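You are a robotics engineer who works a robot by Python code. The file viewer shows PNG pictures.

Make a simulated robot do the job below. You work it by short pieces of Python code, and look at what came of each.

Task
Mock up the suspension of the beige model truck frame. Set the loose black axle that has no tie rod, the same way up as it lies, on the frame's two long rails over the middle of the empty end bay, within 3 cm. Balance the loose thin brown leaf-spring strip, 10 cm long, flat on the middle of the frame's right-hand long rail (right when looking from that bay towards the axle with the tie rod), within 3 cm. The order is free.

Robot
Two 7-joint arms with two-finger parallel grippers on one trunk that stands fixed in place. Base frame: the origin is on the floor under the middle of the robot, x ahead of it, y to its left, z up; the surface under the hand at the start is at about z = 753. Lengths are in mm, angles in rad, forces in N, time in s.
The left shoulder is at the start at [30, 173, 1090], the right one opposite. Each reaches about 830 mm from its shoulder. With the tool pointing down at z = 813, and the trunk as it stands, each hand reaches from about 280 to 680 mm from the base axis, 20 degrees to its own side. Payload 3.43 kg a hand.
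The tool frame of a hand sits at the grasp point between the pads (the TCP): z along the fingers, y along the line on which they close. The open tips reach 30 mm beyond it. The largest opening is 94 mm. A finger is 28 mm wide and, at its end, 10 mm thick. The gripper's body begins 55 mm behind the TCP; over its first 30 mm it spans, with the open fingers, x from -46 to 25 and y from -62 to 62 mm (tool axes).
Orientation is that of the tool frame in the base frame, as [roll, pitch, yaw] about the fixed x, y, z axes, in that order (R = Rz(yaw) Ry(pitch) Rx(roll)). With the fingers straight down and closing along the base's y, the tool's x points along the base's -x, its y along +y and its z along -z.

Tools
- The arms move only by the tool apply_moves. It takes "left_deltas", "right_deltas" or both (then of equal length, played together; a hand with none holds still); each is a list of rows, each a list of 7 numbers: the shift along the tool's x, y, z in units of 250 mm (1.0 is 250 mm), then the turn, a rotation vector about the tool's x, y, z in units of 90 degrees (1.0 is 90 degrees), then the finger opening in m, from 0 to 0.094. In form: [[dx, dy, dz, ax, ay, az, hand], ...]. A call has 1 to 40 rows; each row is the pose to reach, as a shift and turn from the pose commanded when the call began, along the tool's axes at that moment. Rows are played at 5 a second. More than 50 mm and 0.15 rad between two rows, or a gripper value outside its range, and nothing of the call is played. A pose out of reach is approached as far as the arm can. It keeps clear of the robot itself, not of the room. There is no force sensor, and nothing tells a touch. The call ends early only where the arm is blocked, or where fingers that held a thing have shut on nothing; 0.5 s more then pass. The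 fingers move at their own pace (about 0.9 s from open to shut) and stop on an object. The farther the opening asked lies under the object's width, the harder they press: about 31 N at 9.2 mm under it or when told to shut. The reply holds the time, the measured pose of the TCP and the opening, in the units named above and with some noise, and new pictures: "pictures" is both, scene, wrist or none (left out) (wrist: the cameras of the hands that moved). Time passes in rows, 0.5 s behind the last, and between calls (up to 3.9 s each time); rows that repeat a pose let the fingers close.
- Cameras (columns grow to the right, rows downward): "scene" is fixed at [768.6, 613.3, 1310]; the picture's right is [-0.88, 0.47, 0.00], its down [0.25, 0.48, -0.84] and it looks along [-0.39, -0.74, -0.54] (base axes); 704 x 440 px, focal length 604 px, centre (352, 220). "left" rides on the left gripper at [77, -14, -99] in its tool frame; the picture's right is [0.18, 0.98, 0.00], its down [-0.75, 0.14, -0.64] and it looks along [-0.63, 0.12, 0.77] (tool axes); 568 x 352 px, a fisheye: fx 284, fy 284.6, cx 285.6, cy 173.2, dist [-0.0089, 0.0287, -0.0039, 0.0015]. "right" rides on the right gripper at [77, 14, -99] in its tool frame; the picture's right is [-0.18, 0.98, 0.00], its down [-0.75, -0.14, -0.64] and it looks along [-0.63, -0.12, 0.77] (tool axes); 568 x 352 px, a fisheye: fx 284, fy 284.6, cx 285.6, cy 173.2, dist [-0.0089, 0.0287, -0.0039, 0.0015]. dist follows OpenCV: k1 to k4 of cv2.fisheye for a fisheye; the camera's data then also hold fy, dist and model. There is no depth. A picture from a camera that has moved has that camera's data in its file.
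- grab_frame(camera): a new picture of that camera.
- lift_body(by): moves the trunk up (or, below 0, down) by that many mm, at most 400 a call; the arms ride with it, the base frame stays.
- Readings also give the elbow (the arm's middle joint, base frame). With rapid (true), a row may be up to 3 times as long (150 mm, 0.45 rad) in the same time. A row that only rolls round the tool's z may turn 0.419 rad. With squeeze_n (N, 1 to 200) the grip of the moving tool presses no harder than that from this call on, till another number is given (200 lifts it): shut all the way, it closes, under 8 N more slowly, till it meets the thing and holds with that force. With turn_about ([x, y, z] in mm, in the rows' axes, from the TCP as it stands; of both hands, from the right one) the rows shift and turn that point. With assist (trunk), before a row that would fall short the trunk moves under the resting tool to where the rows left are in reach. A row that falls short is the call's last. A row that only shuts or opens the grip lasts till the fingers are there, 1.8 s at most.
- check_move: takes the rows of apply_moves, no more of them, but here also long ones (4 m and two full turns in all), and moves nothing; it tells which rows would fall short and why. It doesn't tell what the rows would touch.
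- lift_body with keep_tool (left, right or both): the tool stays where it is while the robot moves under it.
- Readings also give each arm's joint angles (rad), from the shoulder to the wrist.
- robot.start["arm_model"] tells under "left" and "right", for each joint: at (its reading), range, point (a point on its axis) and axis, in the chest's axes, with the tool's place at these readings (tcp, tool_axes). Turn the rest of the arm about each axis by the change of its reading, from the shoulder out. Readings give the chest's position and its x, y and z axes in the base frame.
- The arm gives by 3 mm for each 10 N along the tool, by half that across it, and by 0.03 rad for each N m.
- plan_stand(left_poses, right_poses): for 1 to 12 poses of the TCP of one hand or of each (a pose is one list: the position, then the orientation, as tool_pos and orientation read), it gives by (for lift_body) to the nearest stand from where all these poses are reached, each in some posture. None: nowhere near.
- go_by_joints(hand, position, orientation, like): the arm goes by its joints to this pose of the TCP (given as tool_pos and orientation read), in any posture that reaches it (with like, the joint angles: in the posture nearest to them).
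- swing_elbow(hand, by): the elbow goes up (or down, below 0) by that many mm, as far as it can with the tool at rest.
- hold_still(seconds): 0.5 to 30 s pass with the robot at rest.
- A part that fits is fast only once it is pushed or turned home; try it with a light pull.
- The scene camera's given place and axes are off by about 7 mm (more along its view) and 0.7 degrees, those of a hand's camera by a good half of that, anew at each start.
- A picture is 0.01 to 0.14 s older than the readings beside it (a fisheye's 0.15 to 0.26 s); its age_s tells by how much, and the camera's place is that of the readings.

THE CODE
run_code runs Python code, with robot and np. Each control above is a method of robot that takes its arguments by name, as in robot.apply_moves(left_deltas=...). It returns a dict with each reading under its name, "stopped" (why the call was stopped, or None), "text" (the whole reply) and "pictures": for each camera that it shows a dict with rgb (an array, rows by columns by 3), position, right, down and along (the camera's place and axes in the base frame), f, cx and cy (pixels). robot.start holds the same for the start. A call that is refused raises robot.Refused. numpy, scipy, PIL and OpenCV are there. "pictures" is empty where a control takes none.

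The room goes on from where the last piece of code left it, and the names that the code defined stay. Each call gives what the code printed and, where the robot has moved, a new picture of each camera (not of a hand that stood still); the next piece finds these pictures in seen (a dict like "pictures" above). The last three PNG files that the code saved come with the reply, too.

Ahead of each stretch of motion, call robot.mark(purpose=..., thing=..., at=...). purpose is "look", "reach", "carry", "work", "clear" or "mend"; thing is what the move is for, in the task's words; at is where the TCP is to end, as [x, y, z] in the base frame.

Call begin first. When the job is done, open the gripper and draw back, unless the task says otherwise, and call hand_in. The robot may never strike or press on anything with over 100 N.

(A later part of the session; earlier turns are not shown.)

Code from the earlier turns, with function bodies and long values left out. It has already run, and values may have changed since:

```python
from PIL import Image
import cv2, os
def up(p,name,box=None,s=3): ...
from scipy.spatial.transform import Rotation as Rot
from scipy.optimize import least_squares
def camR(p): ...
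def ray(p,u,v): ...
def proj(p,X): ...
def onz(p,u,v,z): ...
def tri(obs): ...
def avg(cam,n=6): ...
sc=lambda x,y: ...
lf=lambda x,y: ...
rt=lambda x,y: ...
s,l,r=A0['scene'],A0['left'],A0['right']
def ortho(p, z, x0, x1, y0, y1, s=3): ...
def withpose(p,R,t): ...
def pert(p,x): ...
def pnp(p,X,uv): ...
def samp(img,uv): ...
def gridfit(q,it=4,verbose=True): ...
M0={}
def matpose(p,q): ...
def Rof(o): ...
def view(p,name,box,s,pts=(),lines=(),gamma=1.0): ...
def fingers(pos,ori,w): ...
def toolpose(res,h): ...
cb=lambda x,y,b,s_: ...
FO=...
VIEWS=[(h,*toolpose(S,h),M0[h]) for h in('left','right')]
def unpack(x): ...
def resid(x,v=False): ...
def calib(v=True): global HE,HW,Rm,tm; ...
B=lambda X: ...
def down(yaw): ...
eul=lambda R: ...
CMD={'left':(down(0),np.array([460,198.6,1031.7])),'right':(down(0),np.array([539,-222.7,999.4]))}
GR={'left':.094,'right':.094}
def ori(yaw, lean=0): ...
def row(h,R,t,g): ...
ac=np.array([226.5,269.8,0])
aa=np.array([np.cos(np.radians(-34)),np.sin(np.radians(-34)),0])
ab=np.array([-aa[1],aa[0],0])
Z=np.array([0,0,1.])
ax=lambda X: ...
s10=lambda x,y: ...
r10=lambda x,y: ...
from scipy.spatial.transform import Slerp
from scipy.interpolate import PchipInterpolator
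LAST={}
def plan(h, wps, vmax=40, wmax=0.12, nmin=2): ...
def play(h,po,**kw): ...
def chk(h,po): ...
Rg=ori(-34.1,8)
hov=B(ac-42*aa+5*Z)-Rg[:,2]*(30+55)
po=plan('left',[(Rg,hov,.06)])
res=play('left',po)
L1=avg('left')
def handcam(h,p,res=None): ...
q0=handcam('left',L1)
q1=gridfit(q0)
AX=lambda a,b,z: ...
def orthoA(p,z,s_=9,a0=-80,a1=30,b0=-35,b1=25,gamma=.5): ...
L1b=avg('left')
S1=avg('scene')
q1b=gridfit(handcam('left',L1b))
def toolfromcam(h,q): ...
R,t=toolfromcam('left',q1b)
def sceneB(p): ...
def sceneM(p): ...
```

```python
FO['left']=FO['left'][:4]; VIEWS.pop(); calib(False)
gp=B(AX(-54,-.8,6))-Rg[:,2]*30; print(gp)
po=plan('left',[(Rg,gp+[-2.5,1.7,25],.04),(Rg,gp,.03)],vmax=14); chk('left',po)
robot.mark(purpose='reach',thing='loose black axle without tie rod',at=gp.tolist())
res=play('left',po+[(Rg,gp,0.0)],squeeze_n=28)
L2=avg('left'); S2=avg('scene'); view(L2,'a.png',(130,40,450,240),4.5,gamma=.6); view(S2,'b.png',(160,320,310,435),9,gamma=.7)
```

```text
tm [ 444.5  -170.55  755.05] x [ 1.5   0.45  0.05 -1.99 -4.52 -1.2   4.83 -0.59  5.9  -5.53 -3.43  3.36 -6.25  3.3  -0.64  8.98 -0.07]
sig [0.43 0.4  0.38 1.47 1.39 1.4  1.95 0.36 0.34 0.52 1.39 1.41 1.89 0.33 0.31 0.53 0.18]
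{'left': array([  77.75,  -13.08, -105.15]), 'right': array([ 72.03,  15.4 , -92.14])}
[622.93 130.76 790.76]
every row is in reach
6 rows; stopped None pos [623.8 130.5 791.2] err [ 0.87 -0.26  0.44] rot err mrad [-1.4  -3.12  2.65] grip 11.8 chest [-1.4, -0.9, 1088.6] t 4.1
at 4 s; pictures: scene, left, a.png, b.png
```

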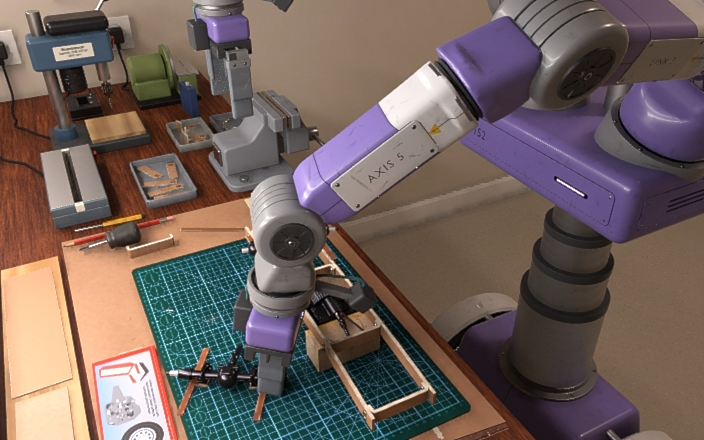

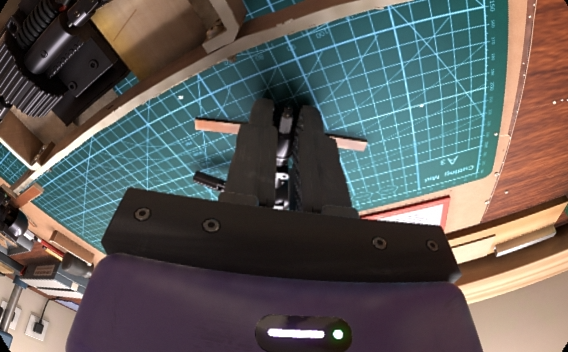

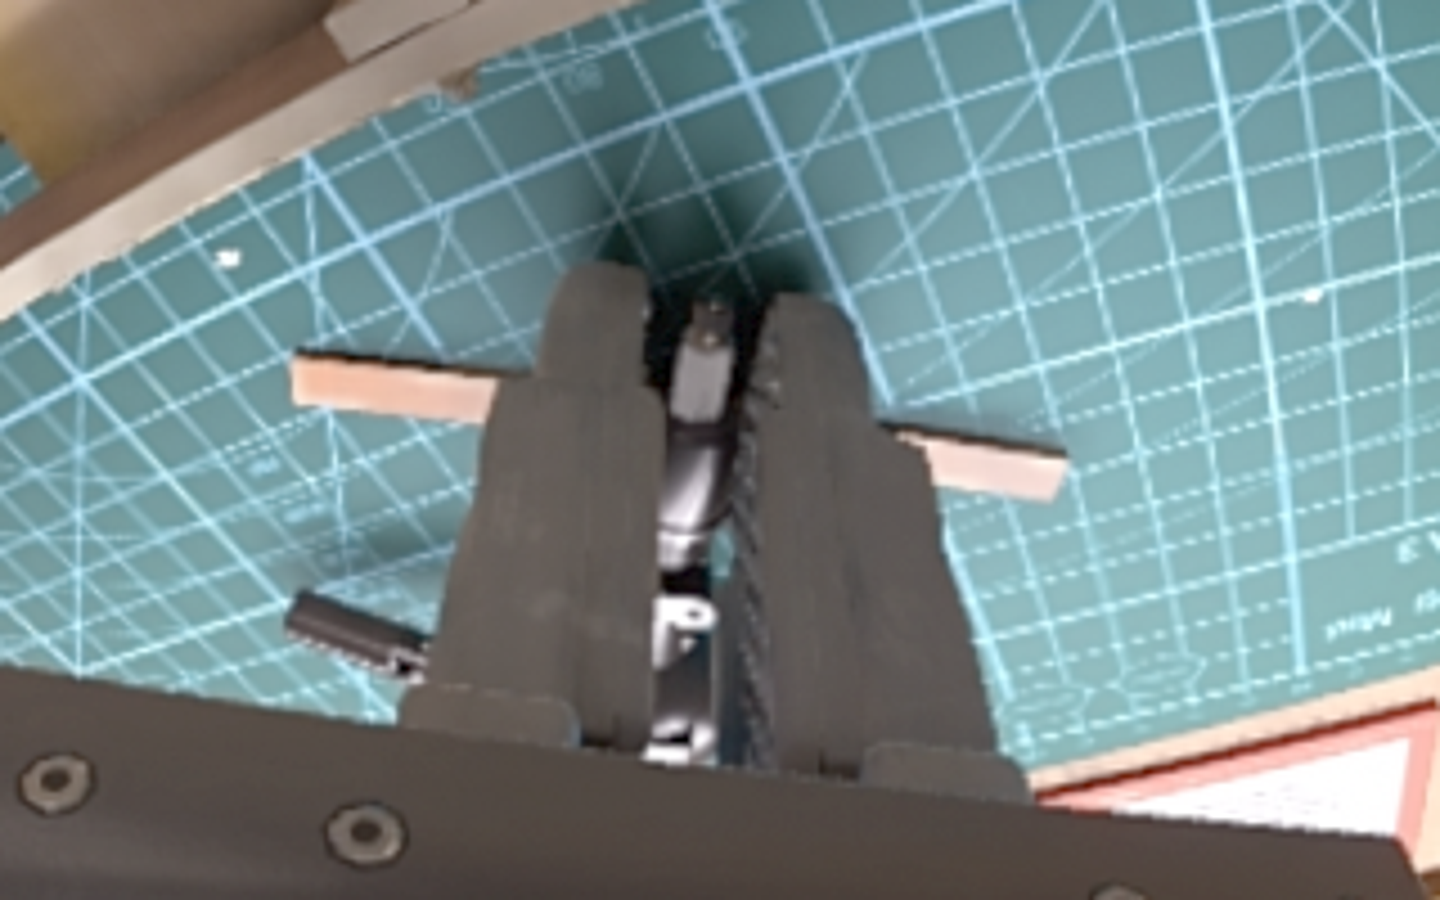

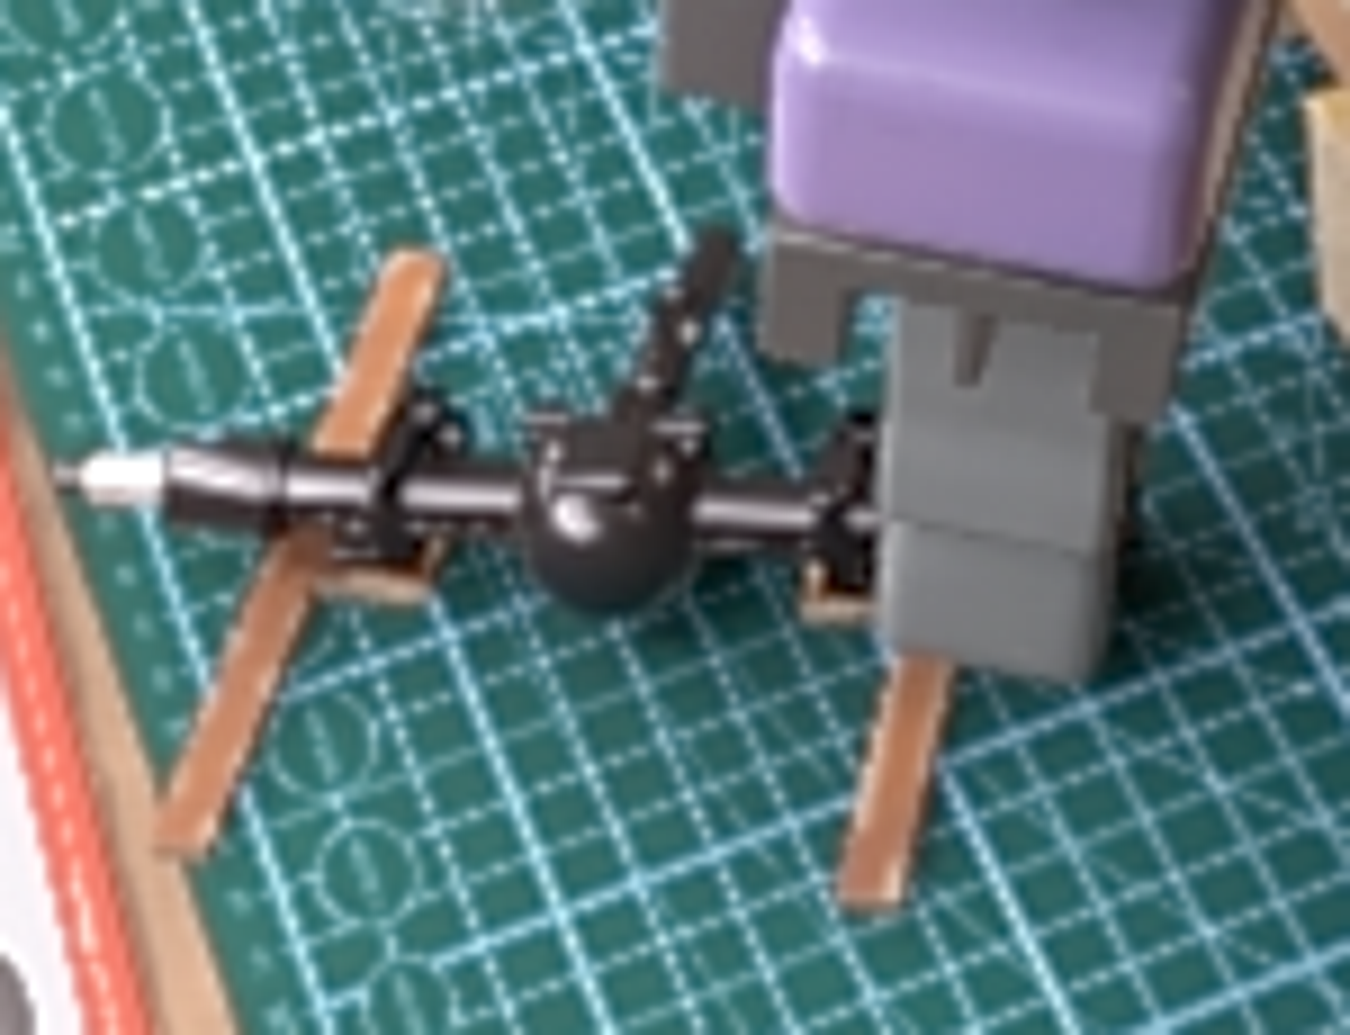

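```python
q0=handcam('left',L2); q2=gridfit(q0); print(q2['position']-q0['position'],Rot.from_matrix(camR(q2)@camR(q0).T).as_rotvec()*1e3)
VIEWS.append(('left',*toolpose(LAST['left'],'left'),q2))
# axle model points in axle frame, from the views before the grasp
h1=lambda x,y:cb(x,y,(130,0),4.5)
AM={}
for k,a,b,c in[('n-',(1147,232),(383,323),(590,205)),('n+',(952,915),(1007,418),(912,530)),('f-',(490,172),None,(262,650)),('f+',(197,828),(861,768),None),('tn',(1268,503),(730,240),(900,268)),('tf',(75,408),None,(368,968)),('hf',(148,412),None,(405,935))]:
    o=[(M0['scene'],s10(*a))]+([(q1,h1(*b))] if b else [])+([(M0['right'],r10(*c))] if c else [])
    X,e=tri(o); AM[k]=ax(X); print(k,AM[k],e)
def fitaxle(obs,x0):
    f=lambda x:np.concatenate([proj(p,Rot.from_euler('xyz',x[3:],degrees=True).apply(AM[k])+x[:3])-uv for p,k,uv in obs])
    r=least_squares(f,x0); print('axle',r.x,'res',r.fun); return r.x
h2=lambda x,y:cb(x,y,(130,40),4.5); s9=lambda x,y:cb(x,y,(160,320),9); sm=M0['scene']
xa=fitaxle([(q2,'n-',h2(293,381)),(q2,'n+',h2(1062,480)),(q2,'tn',h2(713,302)),(sm,'f-',s9(418,250)),(sm,'f+',s9(180,851)),(sm,'n+',s9(870,903)),(sm,'tf',s9(52,477)),(sm,'hf',s9(122,479))],[*ac,0,0,-34])
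# rail top lines
def railline(p,xc,ys,z,half=7,thr=None):
    out=[]; o=np.linspace(-half,half,141)
    for y in ys:
        X=np.stack(np.broadcast_arrays(xc+o[:,None],y+np.linspace(-6,6,13)[None],z),-1)
        pr=samp(p['rgb'][...,1].astype(float)*.5+p['rgb'][...,0]*.5,proj(p,X)).mean(1); i=pr.argmax()
        lo=(pr[i]+pr[:i].min())/2; hi=(pr[i]+pr[i:].min())/2
        a=i
        while pr[a]>lo:a-=1
        b=i
        while pr[b]>hi:b+=1
        out.append((y,xc+(o[a]+o[b])/2,o[b]-o[a]-.1))
    return np.array(out)
for nm,xc in(('near',46),('far',120)):
    for c in('scene','left'):
        print(nm,c); print(railline(M0[c],xc,[210,235,260,285,340,370,400],54.5).T)
Image.fromarray(np.vstack([ortho(M0[c],54.5,30,135,160,445,5) for c in('scene','left')])).save('a.png')
```

```text
n 584 of 612 sd px 0.07 sig [0.05 0.12 0.04 0.02 0.01 0.02]
[-0.76  0.45 -0.  ] [ 0.4   0.74 -1.61]
n- [-44.09 -52.18   2.49] [[0.0, 0.1], [-0.4, -0.5], [0.0, 0.3]]
n+ [-45.38  52.21   2.34] [[-0.4, -0.2], [0.5, 0.2], [-0.0, -0.4]]
f- [ 41.45 -53.49   2.44] [[0.1, 0.0], [-0.0, 0.1]]
f+ [42.15 50.15  2.39] [[-0.1, -0.1], [0.1, -0.2]]
tn [-71.33  -0.7   12.99] [[0.1, 0.2], [-0.4, 0.1], [0.1, 0.1]]
tf [72.84  0.4  12.92] [[0.7, 0.2], [-0.2, 0.5]]
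hf [63.99  0.84 13.92] [[0.3, 0.1], [-0.1, 0.2]]
axle [227.86 270.89   0.58   0.44  -0.27 -32.21] res [-0.46  0.24  1.15 -0.6  -0.71  0.18  0.24  0.77 -0.58 -0.38 -1.03  0.75  0.78 -0.19  0.   -0.27]
near scene
[[210.   235.   260.   285.   340.   370.   400.  ]
 [ 42.95  42.95  43.05  43.    44.25  45.15  46.2 ]
 [  4.8    4.4    4.8    4.1    4.8    4.4    4.3 ]]
near left
[[210.   235.   260.   285.   340.   370.   400.  ]
 [ 43.2   43.5   43.55  44.6   44.55  45.5   46.5 ]
 [  4.1    4.1    4.4    5.9    4.     3.9    4.3 ]]
far scene
[[210.   235.   260.   285.   340.   370.   400.  ]
 [117.4  117.35 119.2  116.6  119.6  120.8  119.5 ]
 [  4.9    5.6   10.1    4.7    9.5    9.7    4.7 ]]
far left
[[210.   235.   260.   285.   340.   370.   400.  ]
 [117.7  117.45 118.95 117.1  117.65 118.55 119.85]
 [  4.9    4.4    4.2    4.9    5.     4.6    4.6 ]]
at 4 s; pictures: a.png
```

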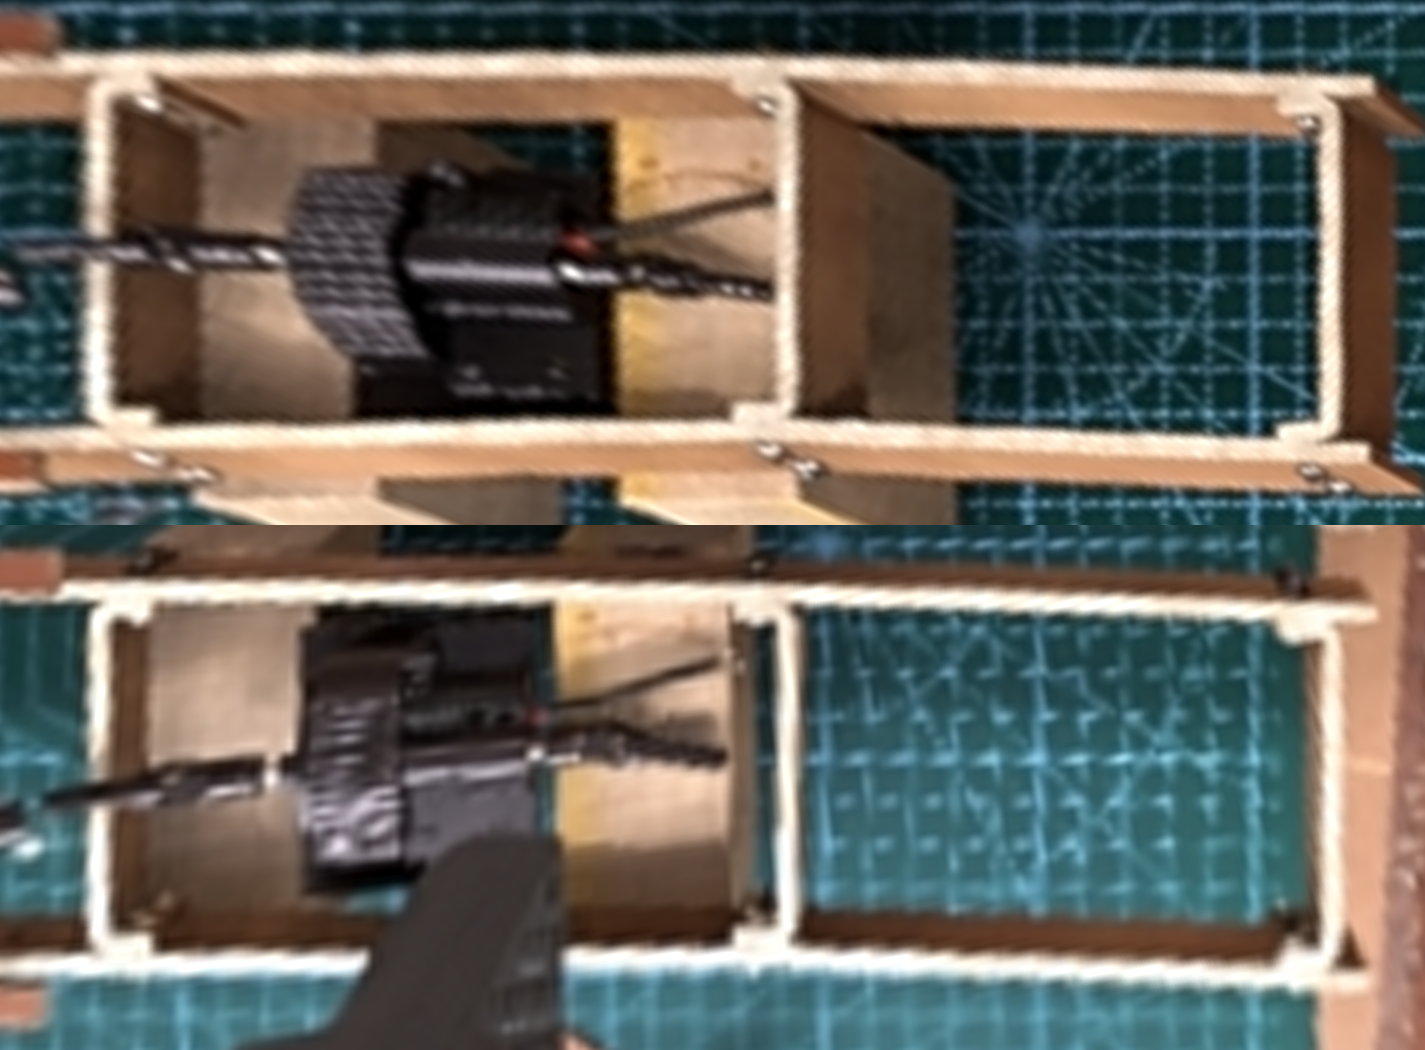

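```python
def T4(R,t):
    T=np.eye(4);T[:3,:3]=R;T[:3,3]=t;return T
TA=lambda x:T4(Rm@Rot.from_euler('xyz',x[3:],degrees=True).as_matrix(),B(x[:3]))
xa0=np.array([xa[0],xa[1],0.2,0,0,xa[5]])
inh=np.linalg.inv(TA(xa0))@T4(*CMD['left'])
def toolfor(x,g=0.):
    T=TA(np.array(x,float))@inh; return (T[:3,:3],T[:3,3],g)
wps=[toolfor([xa[0]-1,xa[1]+1,45,0,0,xa[5]]),toolfor([205,292,86,0,0,-27]),toolfor([110,362,88,0,0,-6]),toolfor([83.7,377,68,0,0,-2])]
po=plan('left',wps,vmax=26); chk('left',po)
robot.mark(purpose='carry',thing='loose black axle without tie rod',at=toolfor([83.7,377,54.5,0,0,-2])[1].tolist())
res=play('left',po)
L3=avg('left'); S3=avg('scene'); view(L3,'a.png',(130,40,450,240),4.5,gamma=.6); view(S3,'b.png',(290,300,460,435),8,gamma=.7)
```

```text
every row is in reach
12 rows; stopped None pos [468.7 205.  858.1] err [-1.53 -2.82 -0.46] rot err mrad [ 2.47 -1.54  1.73] grip 11.9 chest [-1.3, -0.8, 1088.6] t 7.0
at 7 s; pictures: scene, left, a.png, b.png
```

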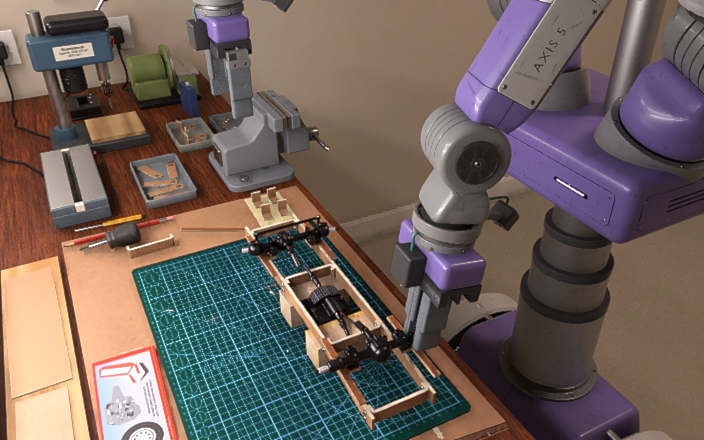

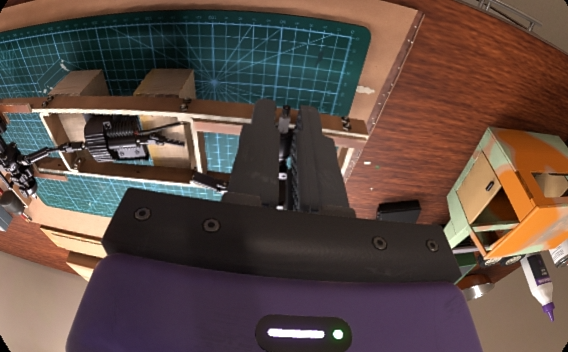

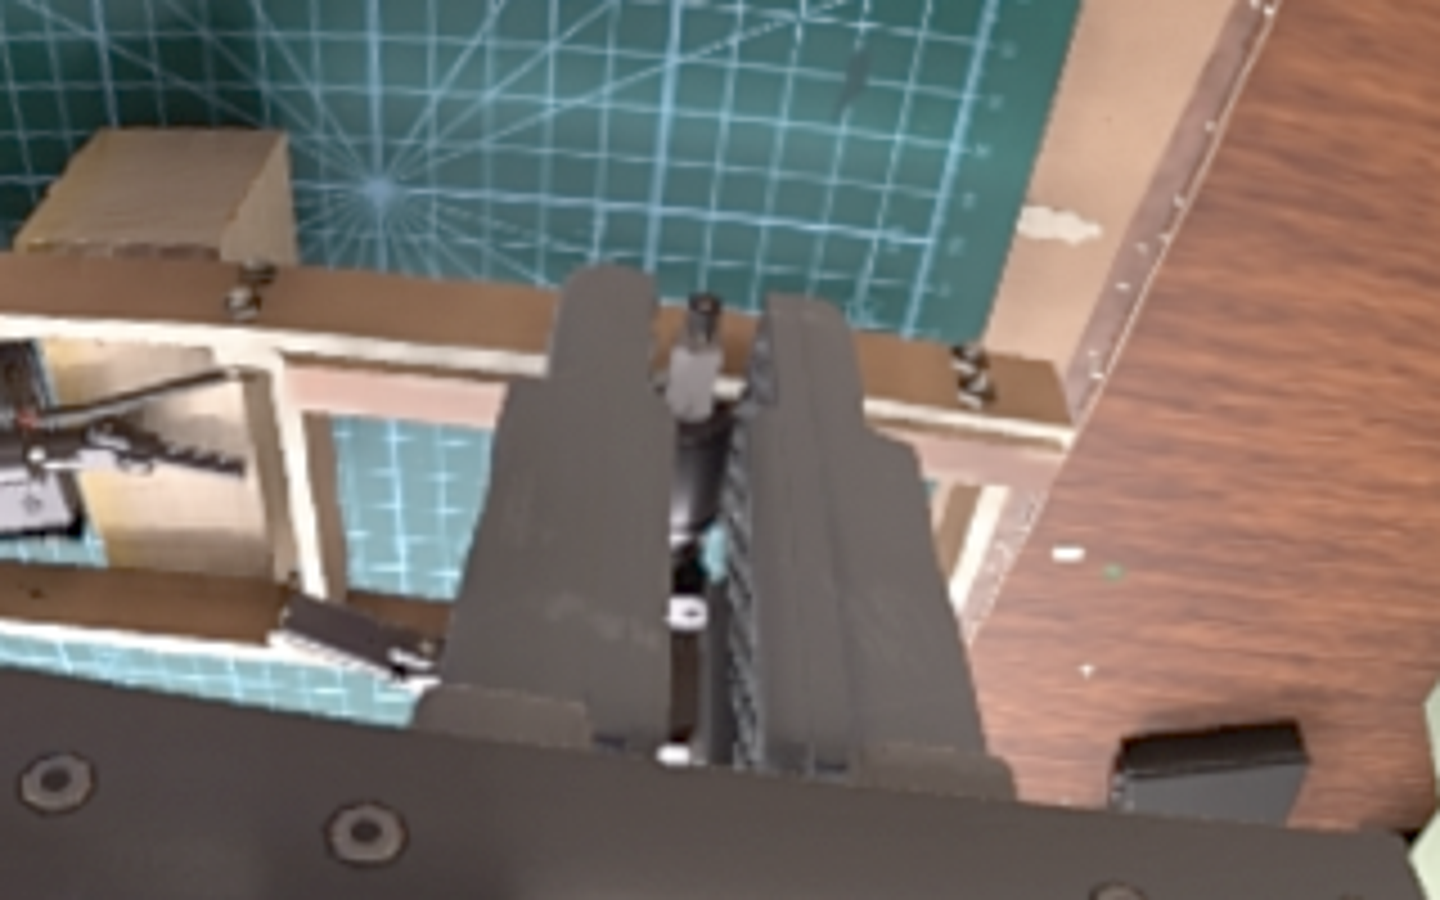

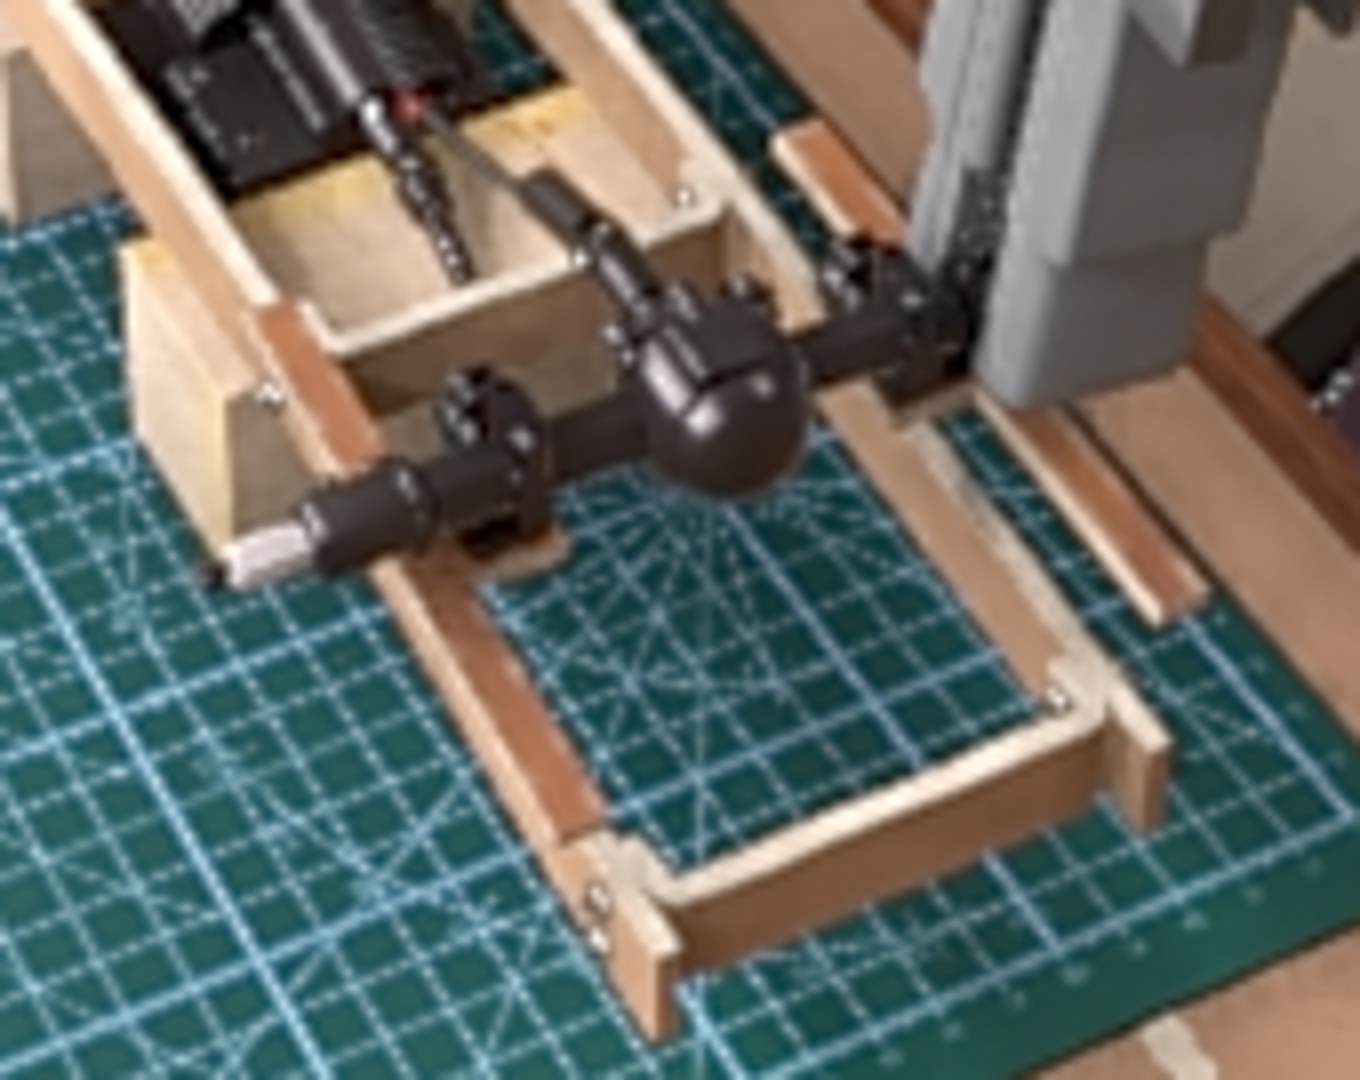

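```python
L3b=avg('left'); print(L3b['position'],L3['position'],L3b['age_s'],S3['age_s'])
q0=handcam('left',L3); q3=gridfit(q0); print(q3['position']-q0['position'],Rot.from_matrix(camR(q3)@camR(q0).T).as_rotvec()*1e3)
q3b=gridfit(handcam('left',L3b)); print(q3b['position']-q3['position'])
s8=lambda x,y:cb(x,y,(290,300),8)
xb=fitaxle([(q3,'n-',h2(289,382)),(q3,'n+',h2(1058,472)),(q3,'tn',h2(706,302)),(sm,'f-',s8(276,306)),(sm,'f+',s8(584,828)),(sm,'n+',s8(1187,598)),(sm,'n-',s8(800,125)),(sm,'tf',s8(200,580)),(sm,'hf',s8(268,556))],[83,377,68,0,0,-2])
fitaxle([(sm,'f-',s8(276,306)),(sm,'f+',s8(584,828)),(sm,'n+',s8(1187,598)),(sm,'n-',s8(800,125)),(sm,'tf',s8(200,580)),(sm,'hf',s8(268,556))],[83,377,68,0,0,-2])
for z in(54,55):
    print(z,railline(q3,45,[210,235,260,285,340,400],z)[:,1],railline(sm,45,[210,235,260,285,340,400],z)[:,1],railline(M0['left'],45,[210,235,260,285,340,400],z)[:,1])
print(railline(q3,45,[210,235,260,285,340,400],54.5).T)
# pad corners in axle frame
Ra=Rot.from_euler('xyz',xb[3:],degrees=True)
for uv in[(568,545),(478,575),(893,415)]:
    print(Ra.inv().apply(onz(sm,*s8(*uv),xb[2]+2.4)-xb[:3]))
```

```text
[378.6 199.1 946.1] [378.6 199.1 946.1] 0.257 0.101
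n 565 of 659 sd px 0.11 sig [0.17 0.16 0.1  0.04 0.04 0.04]
[1.84 1.4  1.85] [-0.06  0.53 -5.69]
n 570 of 658 sd px 0.11 sig [0.17 0.16 0.1  0.04 0.04 0.04]
[ 0.    0.01 -0.01]
axle [ 83.27 374.36  68.47   0.33   0.96  -2.04] res [-0.71 -0.38  1.59 -0.13 -0.4  -0.05 -1.27 -0.35 -0.28 -0.14  0.03  0.49  0.29 -0.02  0.05  0.32 -0.49  0.06]
axle [ 81.79 372.29  66.03   0.49   1.32  -2.15] res [-0.73 -0.15 -0.1  -0.44 -0.11  0.1   0.52  0.03  0.5   0.36 -0.09  0.1 ]
54 [43.85 44.05 44.1  45.8  45.1  46.9 ] [42.6  42.6  42.7  42.75 44.   45.9 ] [43.4  43.65 43.7  44.8  44.75 46.6 ]
55 [43.1  43.25 43.35 45.2  44.3  46.2 ] [43.15 43.15 43.2  43.3  44.5  46.4 ] [43.05 43.35 43.4  44.25 44.4  46.3 ]
[[210.   235.   260.   285.   340.   400.  ]
 [ 43.5   43.65  43.7   45.5   44.7   46.6 ]
 [  3.9    3.8    4.1    7.1    3.3    2.7 ]]
[23.22  7.19  2.75]
[36.31  6.82  2.97]
[-27.58   4.97   1.91]
at 7 s; pictures: none, as the robot has not moved
```

```python
tgt=toolfor([83.3,376.5,55.0,0,-0.7,-2])
po=plan('left',[tgt],vmax=5)
res=play('left',po)
L4=avg('left'); S4=avg('scene'); view(L4,'a.png',(130,40,450,240),4.5,gamma=.6); view(S4,'b.png',(290,300,460,435),8,gamma=.7)
q0=handcam('left',L4); q4=gridfit(q0); print(q4['position']-q0['position'],Rot.from_matrix(camR(q4)@camR(q0).T).as_rotvec()*1e3, q4['position']-q3['position'])
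```

```text
3 rows; stopped None pos [470.3 206.3 843.4] err [ 0.9  -1.04 -1.44] rot err mrad [-2.81  2.03 -0.03] grip 11.9 chest [-1.4, -0.8, 1088.6] t 8.1
n 489 of 572 sd px 0.10 sig [0.15 0.15 0.1  0.04 0.04 0.03]
[-0.35 -0.6   2.21] [1.13 1.34 0.79] [ -1.4   0.  -15.1]
at 8 s; pictures: scene, left, a.png, b.png
```

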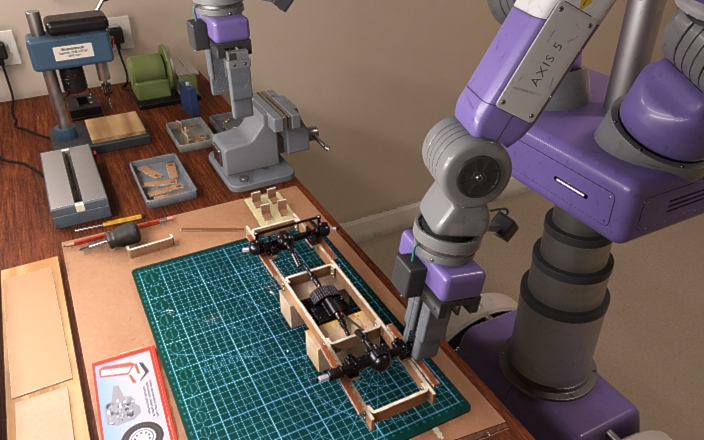

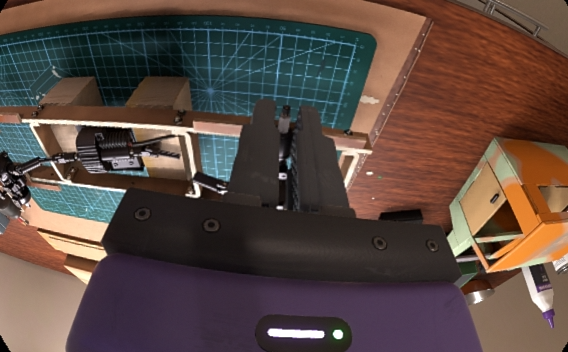

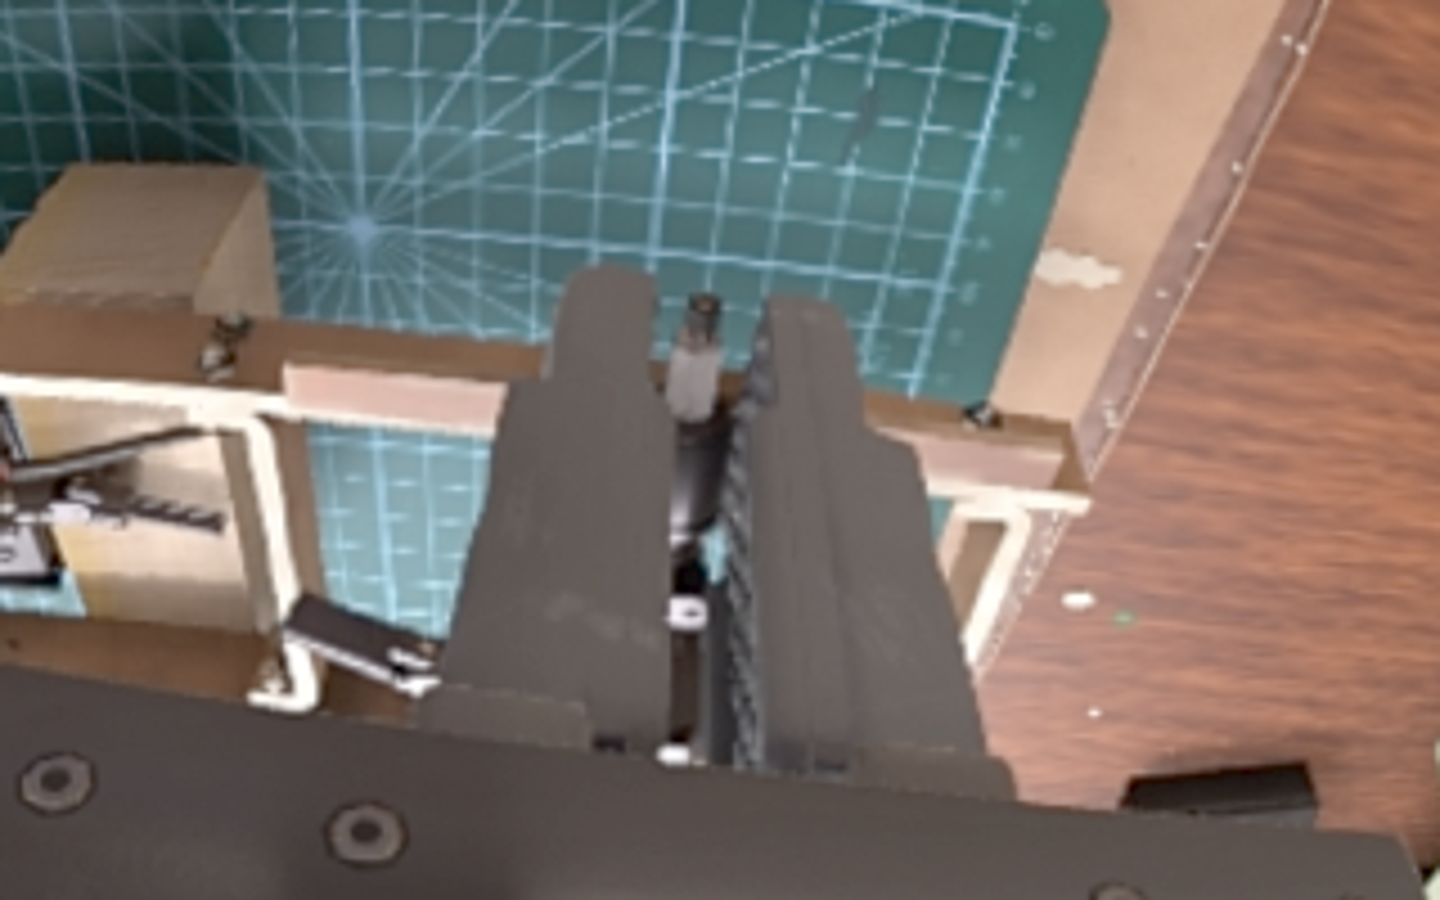

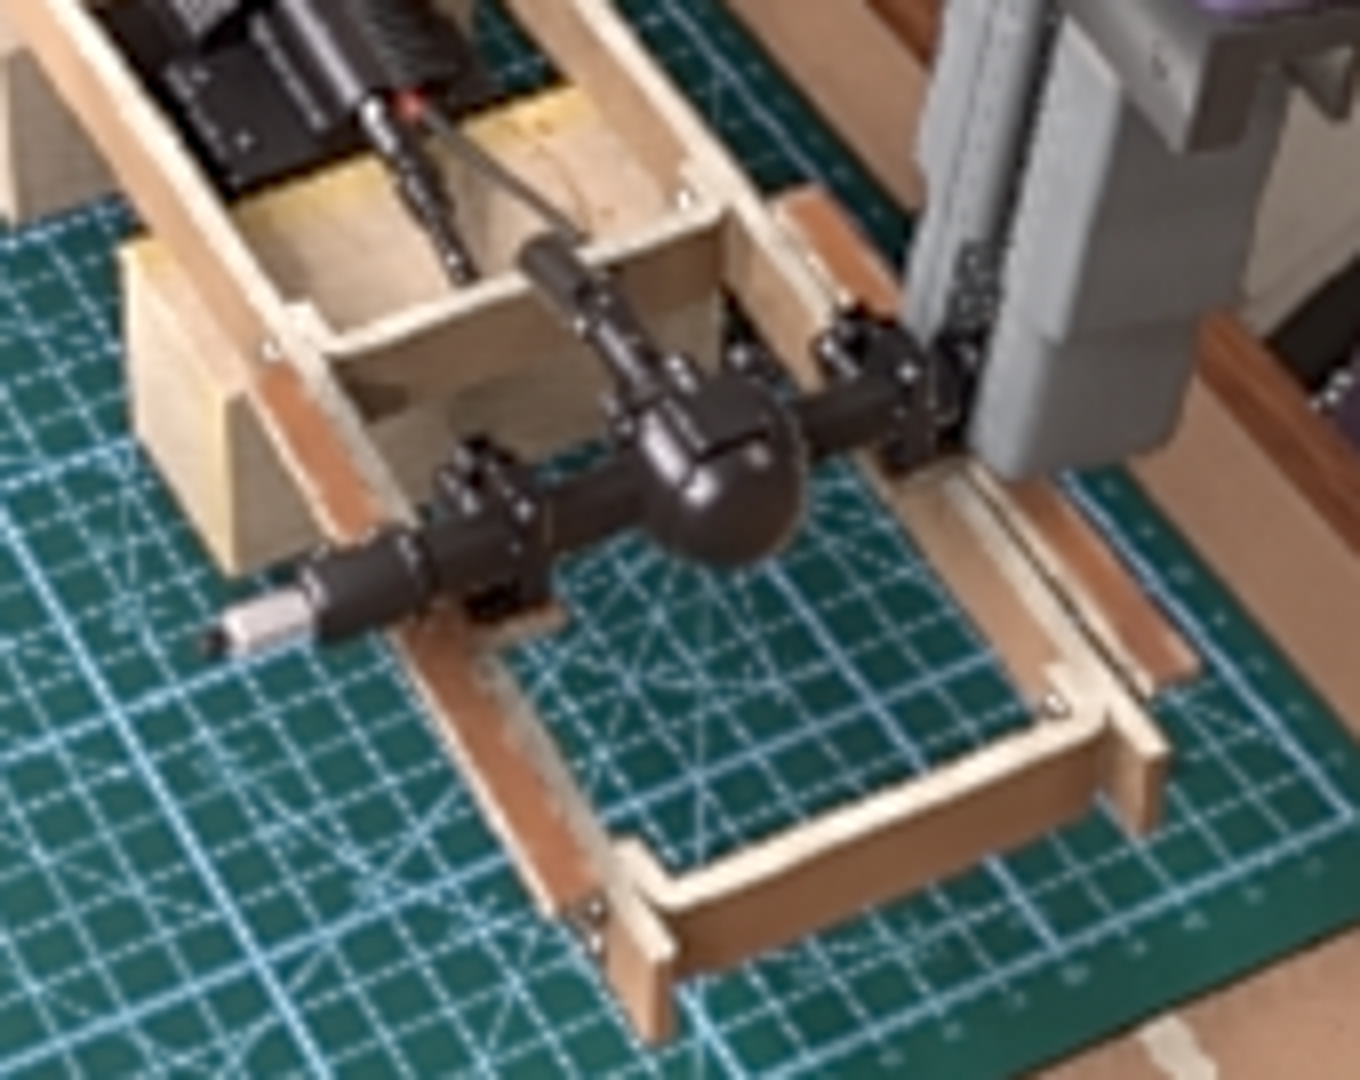

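```python
Rl,tl=CMD['left']; end=np.array([440,285,975.])
robot.mark(purpose='clear',thing='loose black axle without tie rod',at=end.tolist())
GR['left']=.034
po=[(Rl,tl,.034)]+plan('left',[(Rl,tl+[-6,0,32],.04,2),(ori(0,4),end,.05)],vmax=34)
res=play('left',po)
L5=avg('left'); S5=avg('scene'); view(L5,'a.png',(0,0,360,220),4,gamma=.7); view(S5,'b.png',(220,195,460,435),5,gamma=.8)
d=np.abs(S5['rgb'].astype(int)-s['rgb']).max(2); up(np.clip(d*3,0,255).astype(np.uint8),'c.png',(130,170,490,440),3)
```

```text
9 rows; stopped None pos [439.5 285.4 974.7] err [-0.5  0.4 -0.3] rot err mrad [ 4.58 -0.18  2.91] grip 50.9 chest [-1.4, -0.8, 1088.6] t 11.0
at 11 s; pictures: scene, left, a.png, b.png, c.png
```

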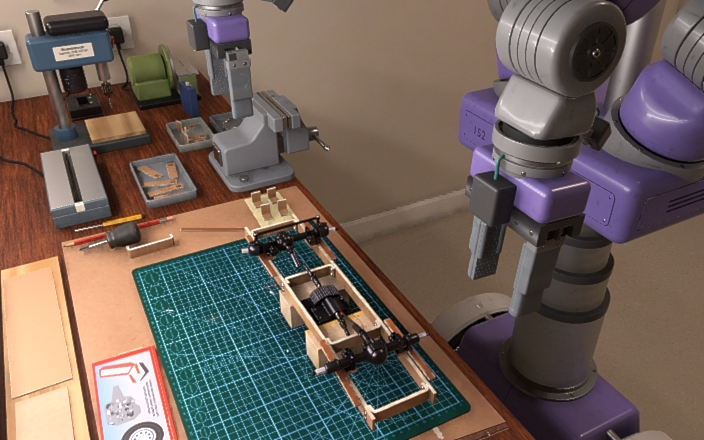

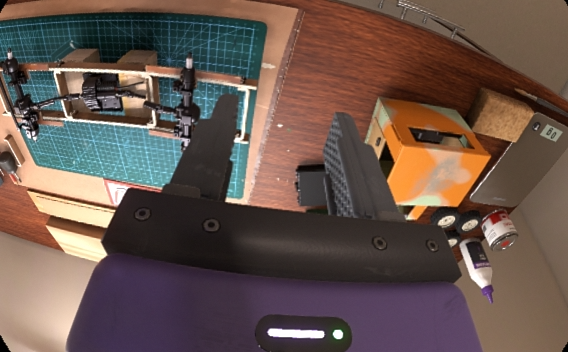

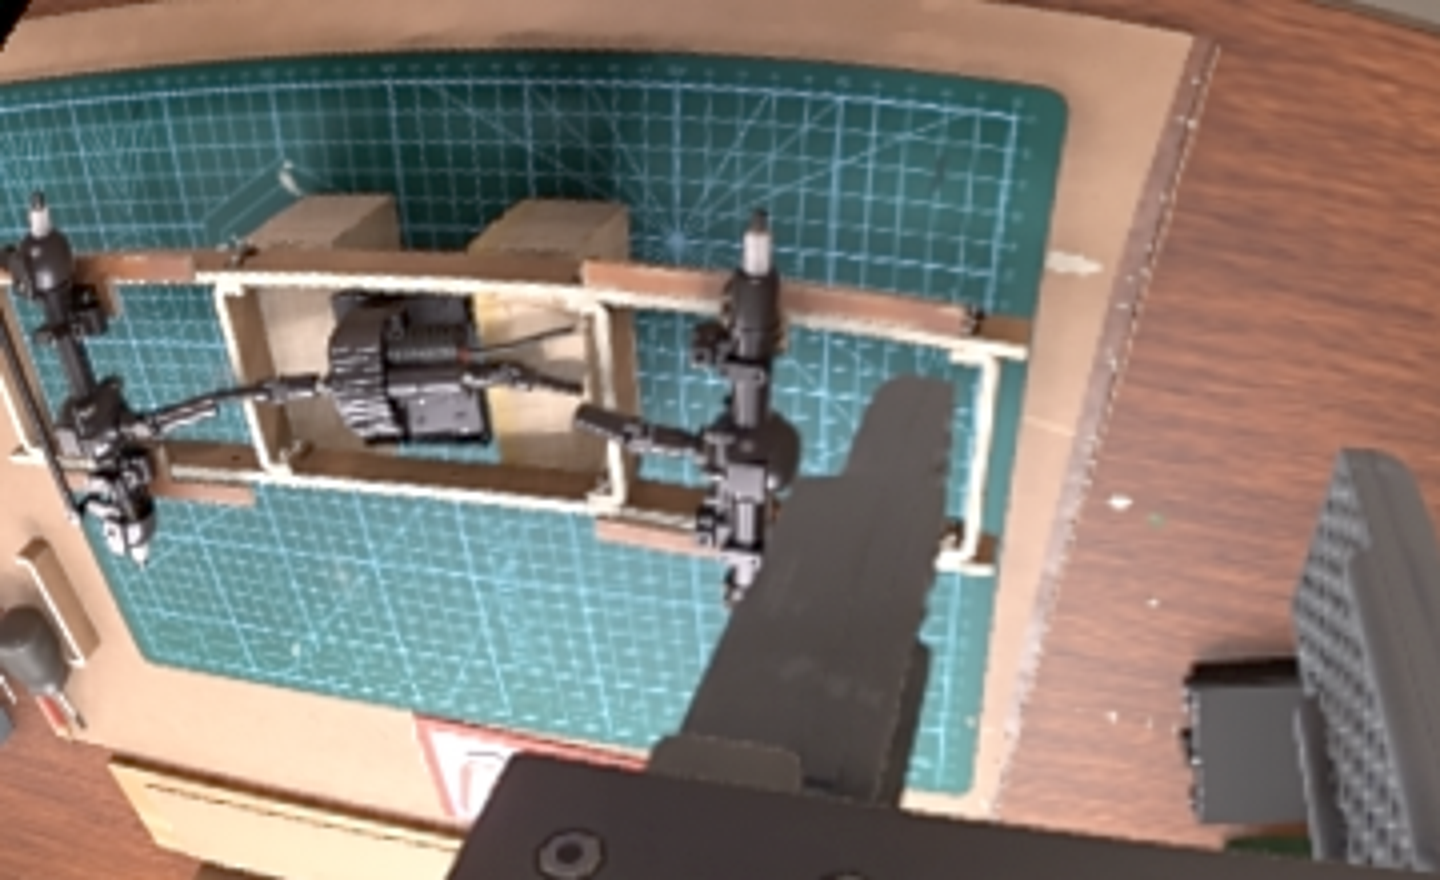

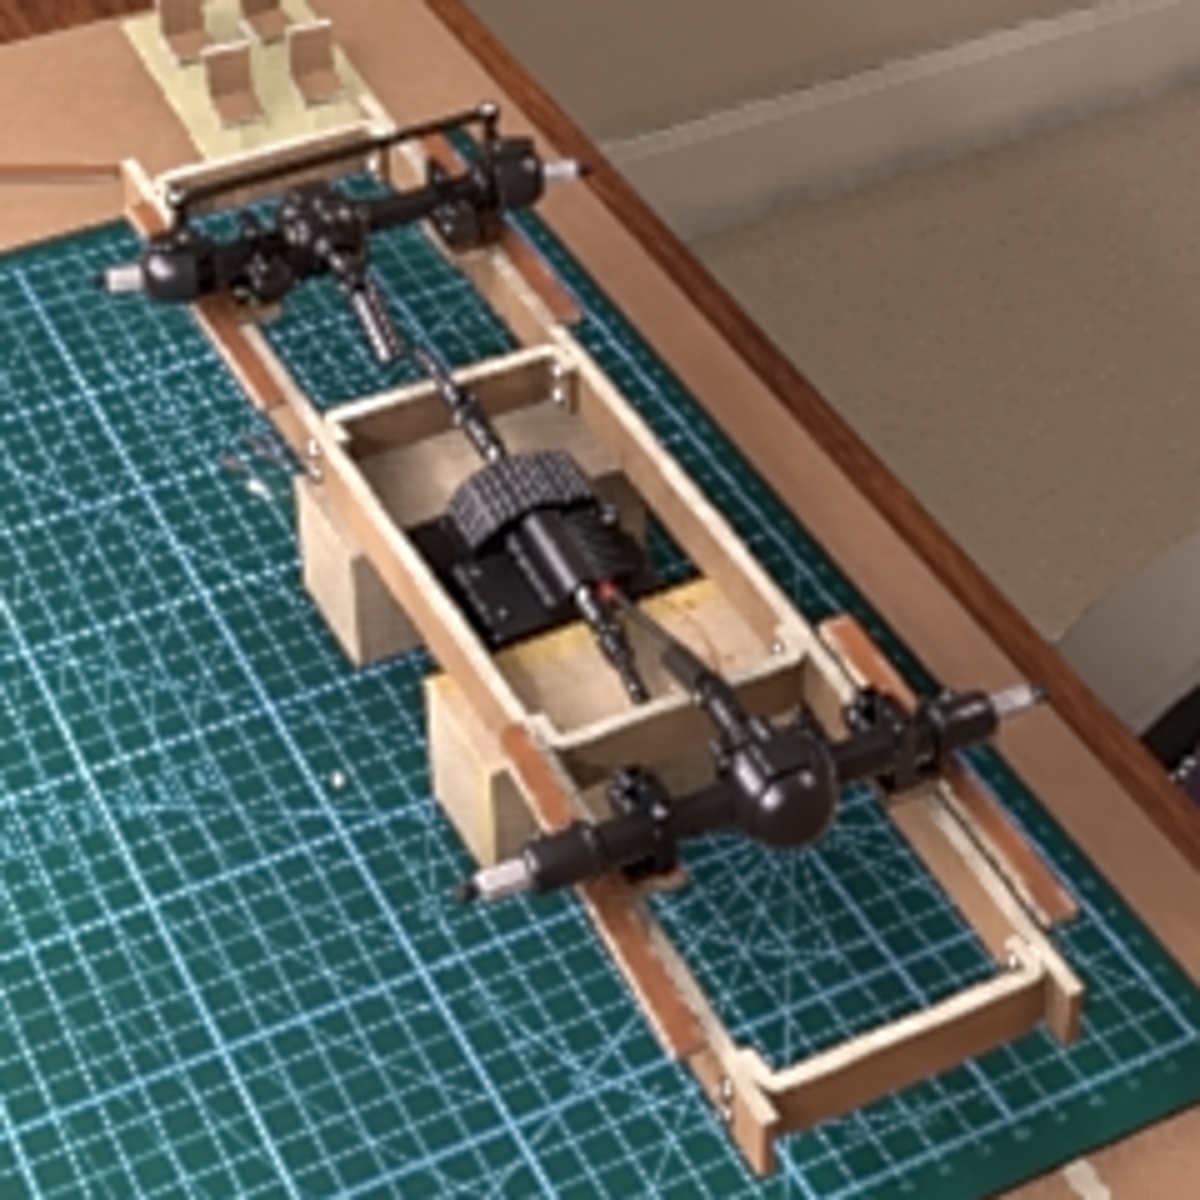

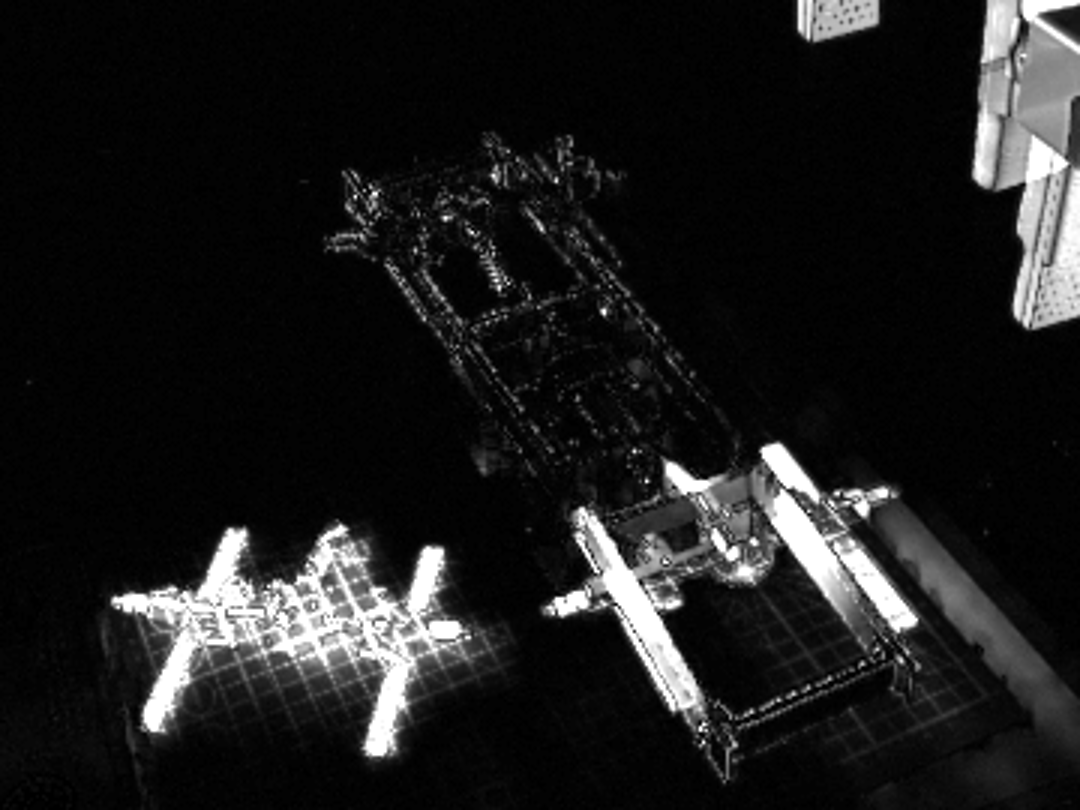

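```python
q0=handcam('left',L5); q5=gridfit(q0); print(q5['position']-q0['position'],Rot.from_matrix(camR(q5)@camR(q0).T).as_rotvec()*1e3)
s5=lambda x,y:cb(x,y,(220,195),5)
xc_=fitaxle([(q5,'n-',lf(585,271)),(q5,'n+',lf(966,322)),(q5,'f-',lf(598,527)),(q5,'tn',lf(759,212)),(sm,'f-',s5(515,729)),(sm,'f+',s5(690,1048)),(sm,'n+',s5(1066,914)),(sm,'n-',s5(838,619)),(sm,'tf',s5(457,895)),(sm,'tn',s5(1047,693)),(sm,'hf',s5(502,880))],[83,377,55,0,0,-2])
Image.fromarray(np.hstack([ortho(M0[c],-3,0,300,-150,-10,3.6) for c in('scene','left','right')])).save('a.png')
Image.fromarray(np.hstack([ortho(M0[c],-2,95,205,-100,-35,9) for c in('scene','right')])).save('b.png')
view(q4,'c.png',(20,95,210,200),7,gamma=.6)
```

```text
n 782 of 993 sd px 0.18 sig [0.35 0.33 0.18 0.11 0.12 0.17]
[0.29 0.11 0.76] [-0.1   0.22 -0.76]
axle [ 82.05 364.69  54.98   0.61   0.45  -2.82] res [-0.1  -0.1   0.08  0.57 -0.55 -0.6   0.21  0.16 -1.53 -0.49  0.48 -0.04 -0.06  0.5  -0.01  0.66  1.17  0.13 -0.02 -0.68 -0.01  0.07]
at 11 s; pictures: a.png, b.png, c.png
```

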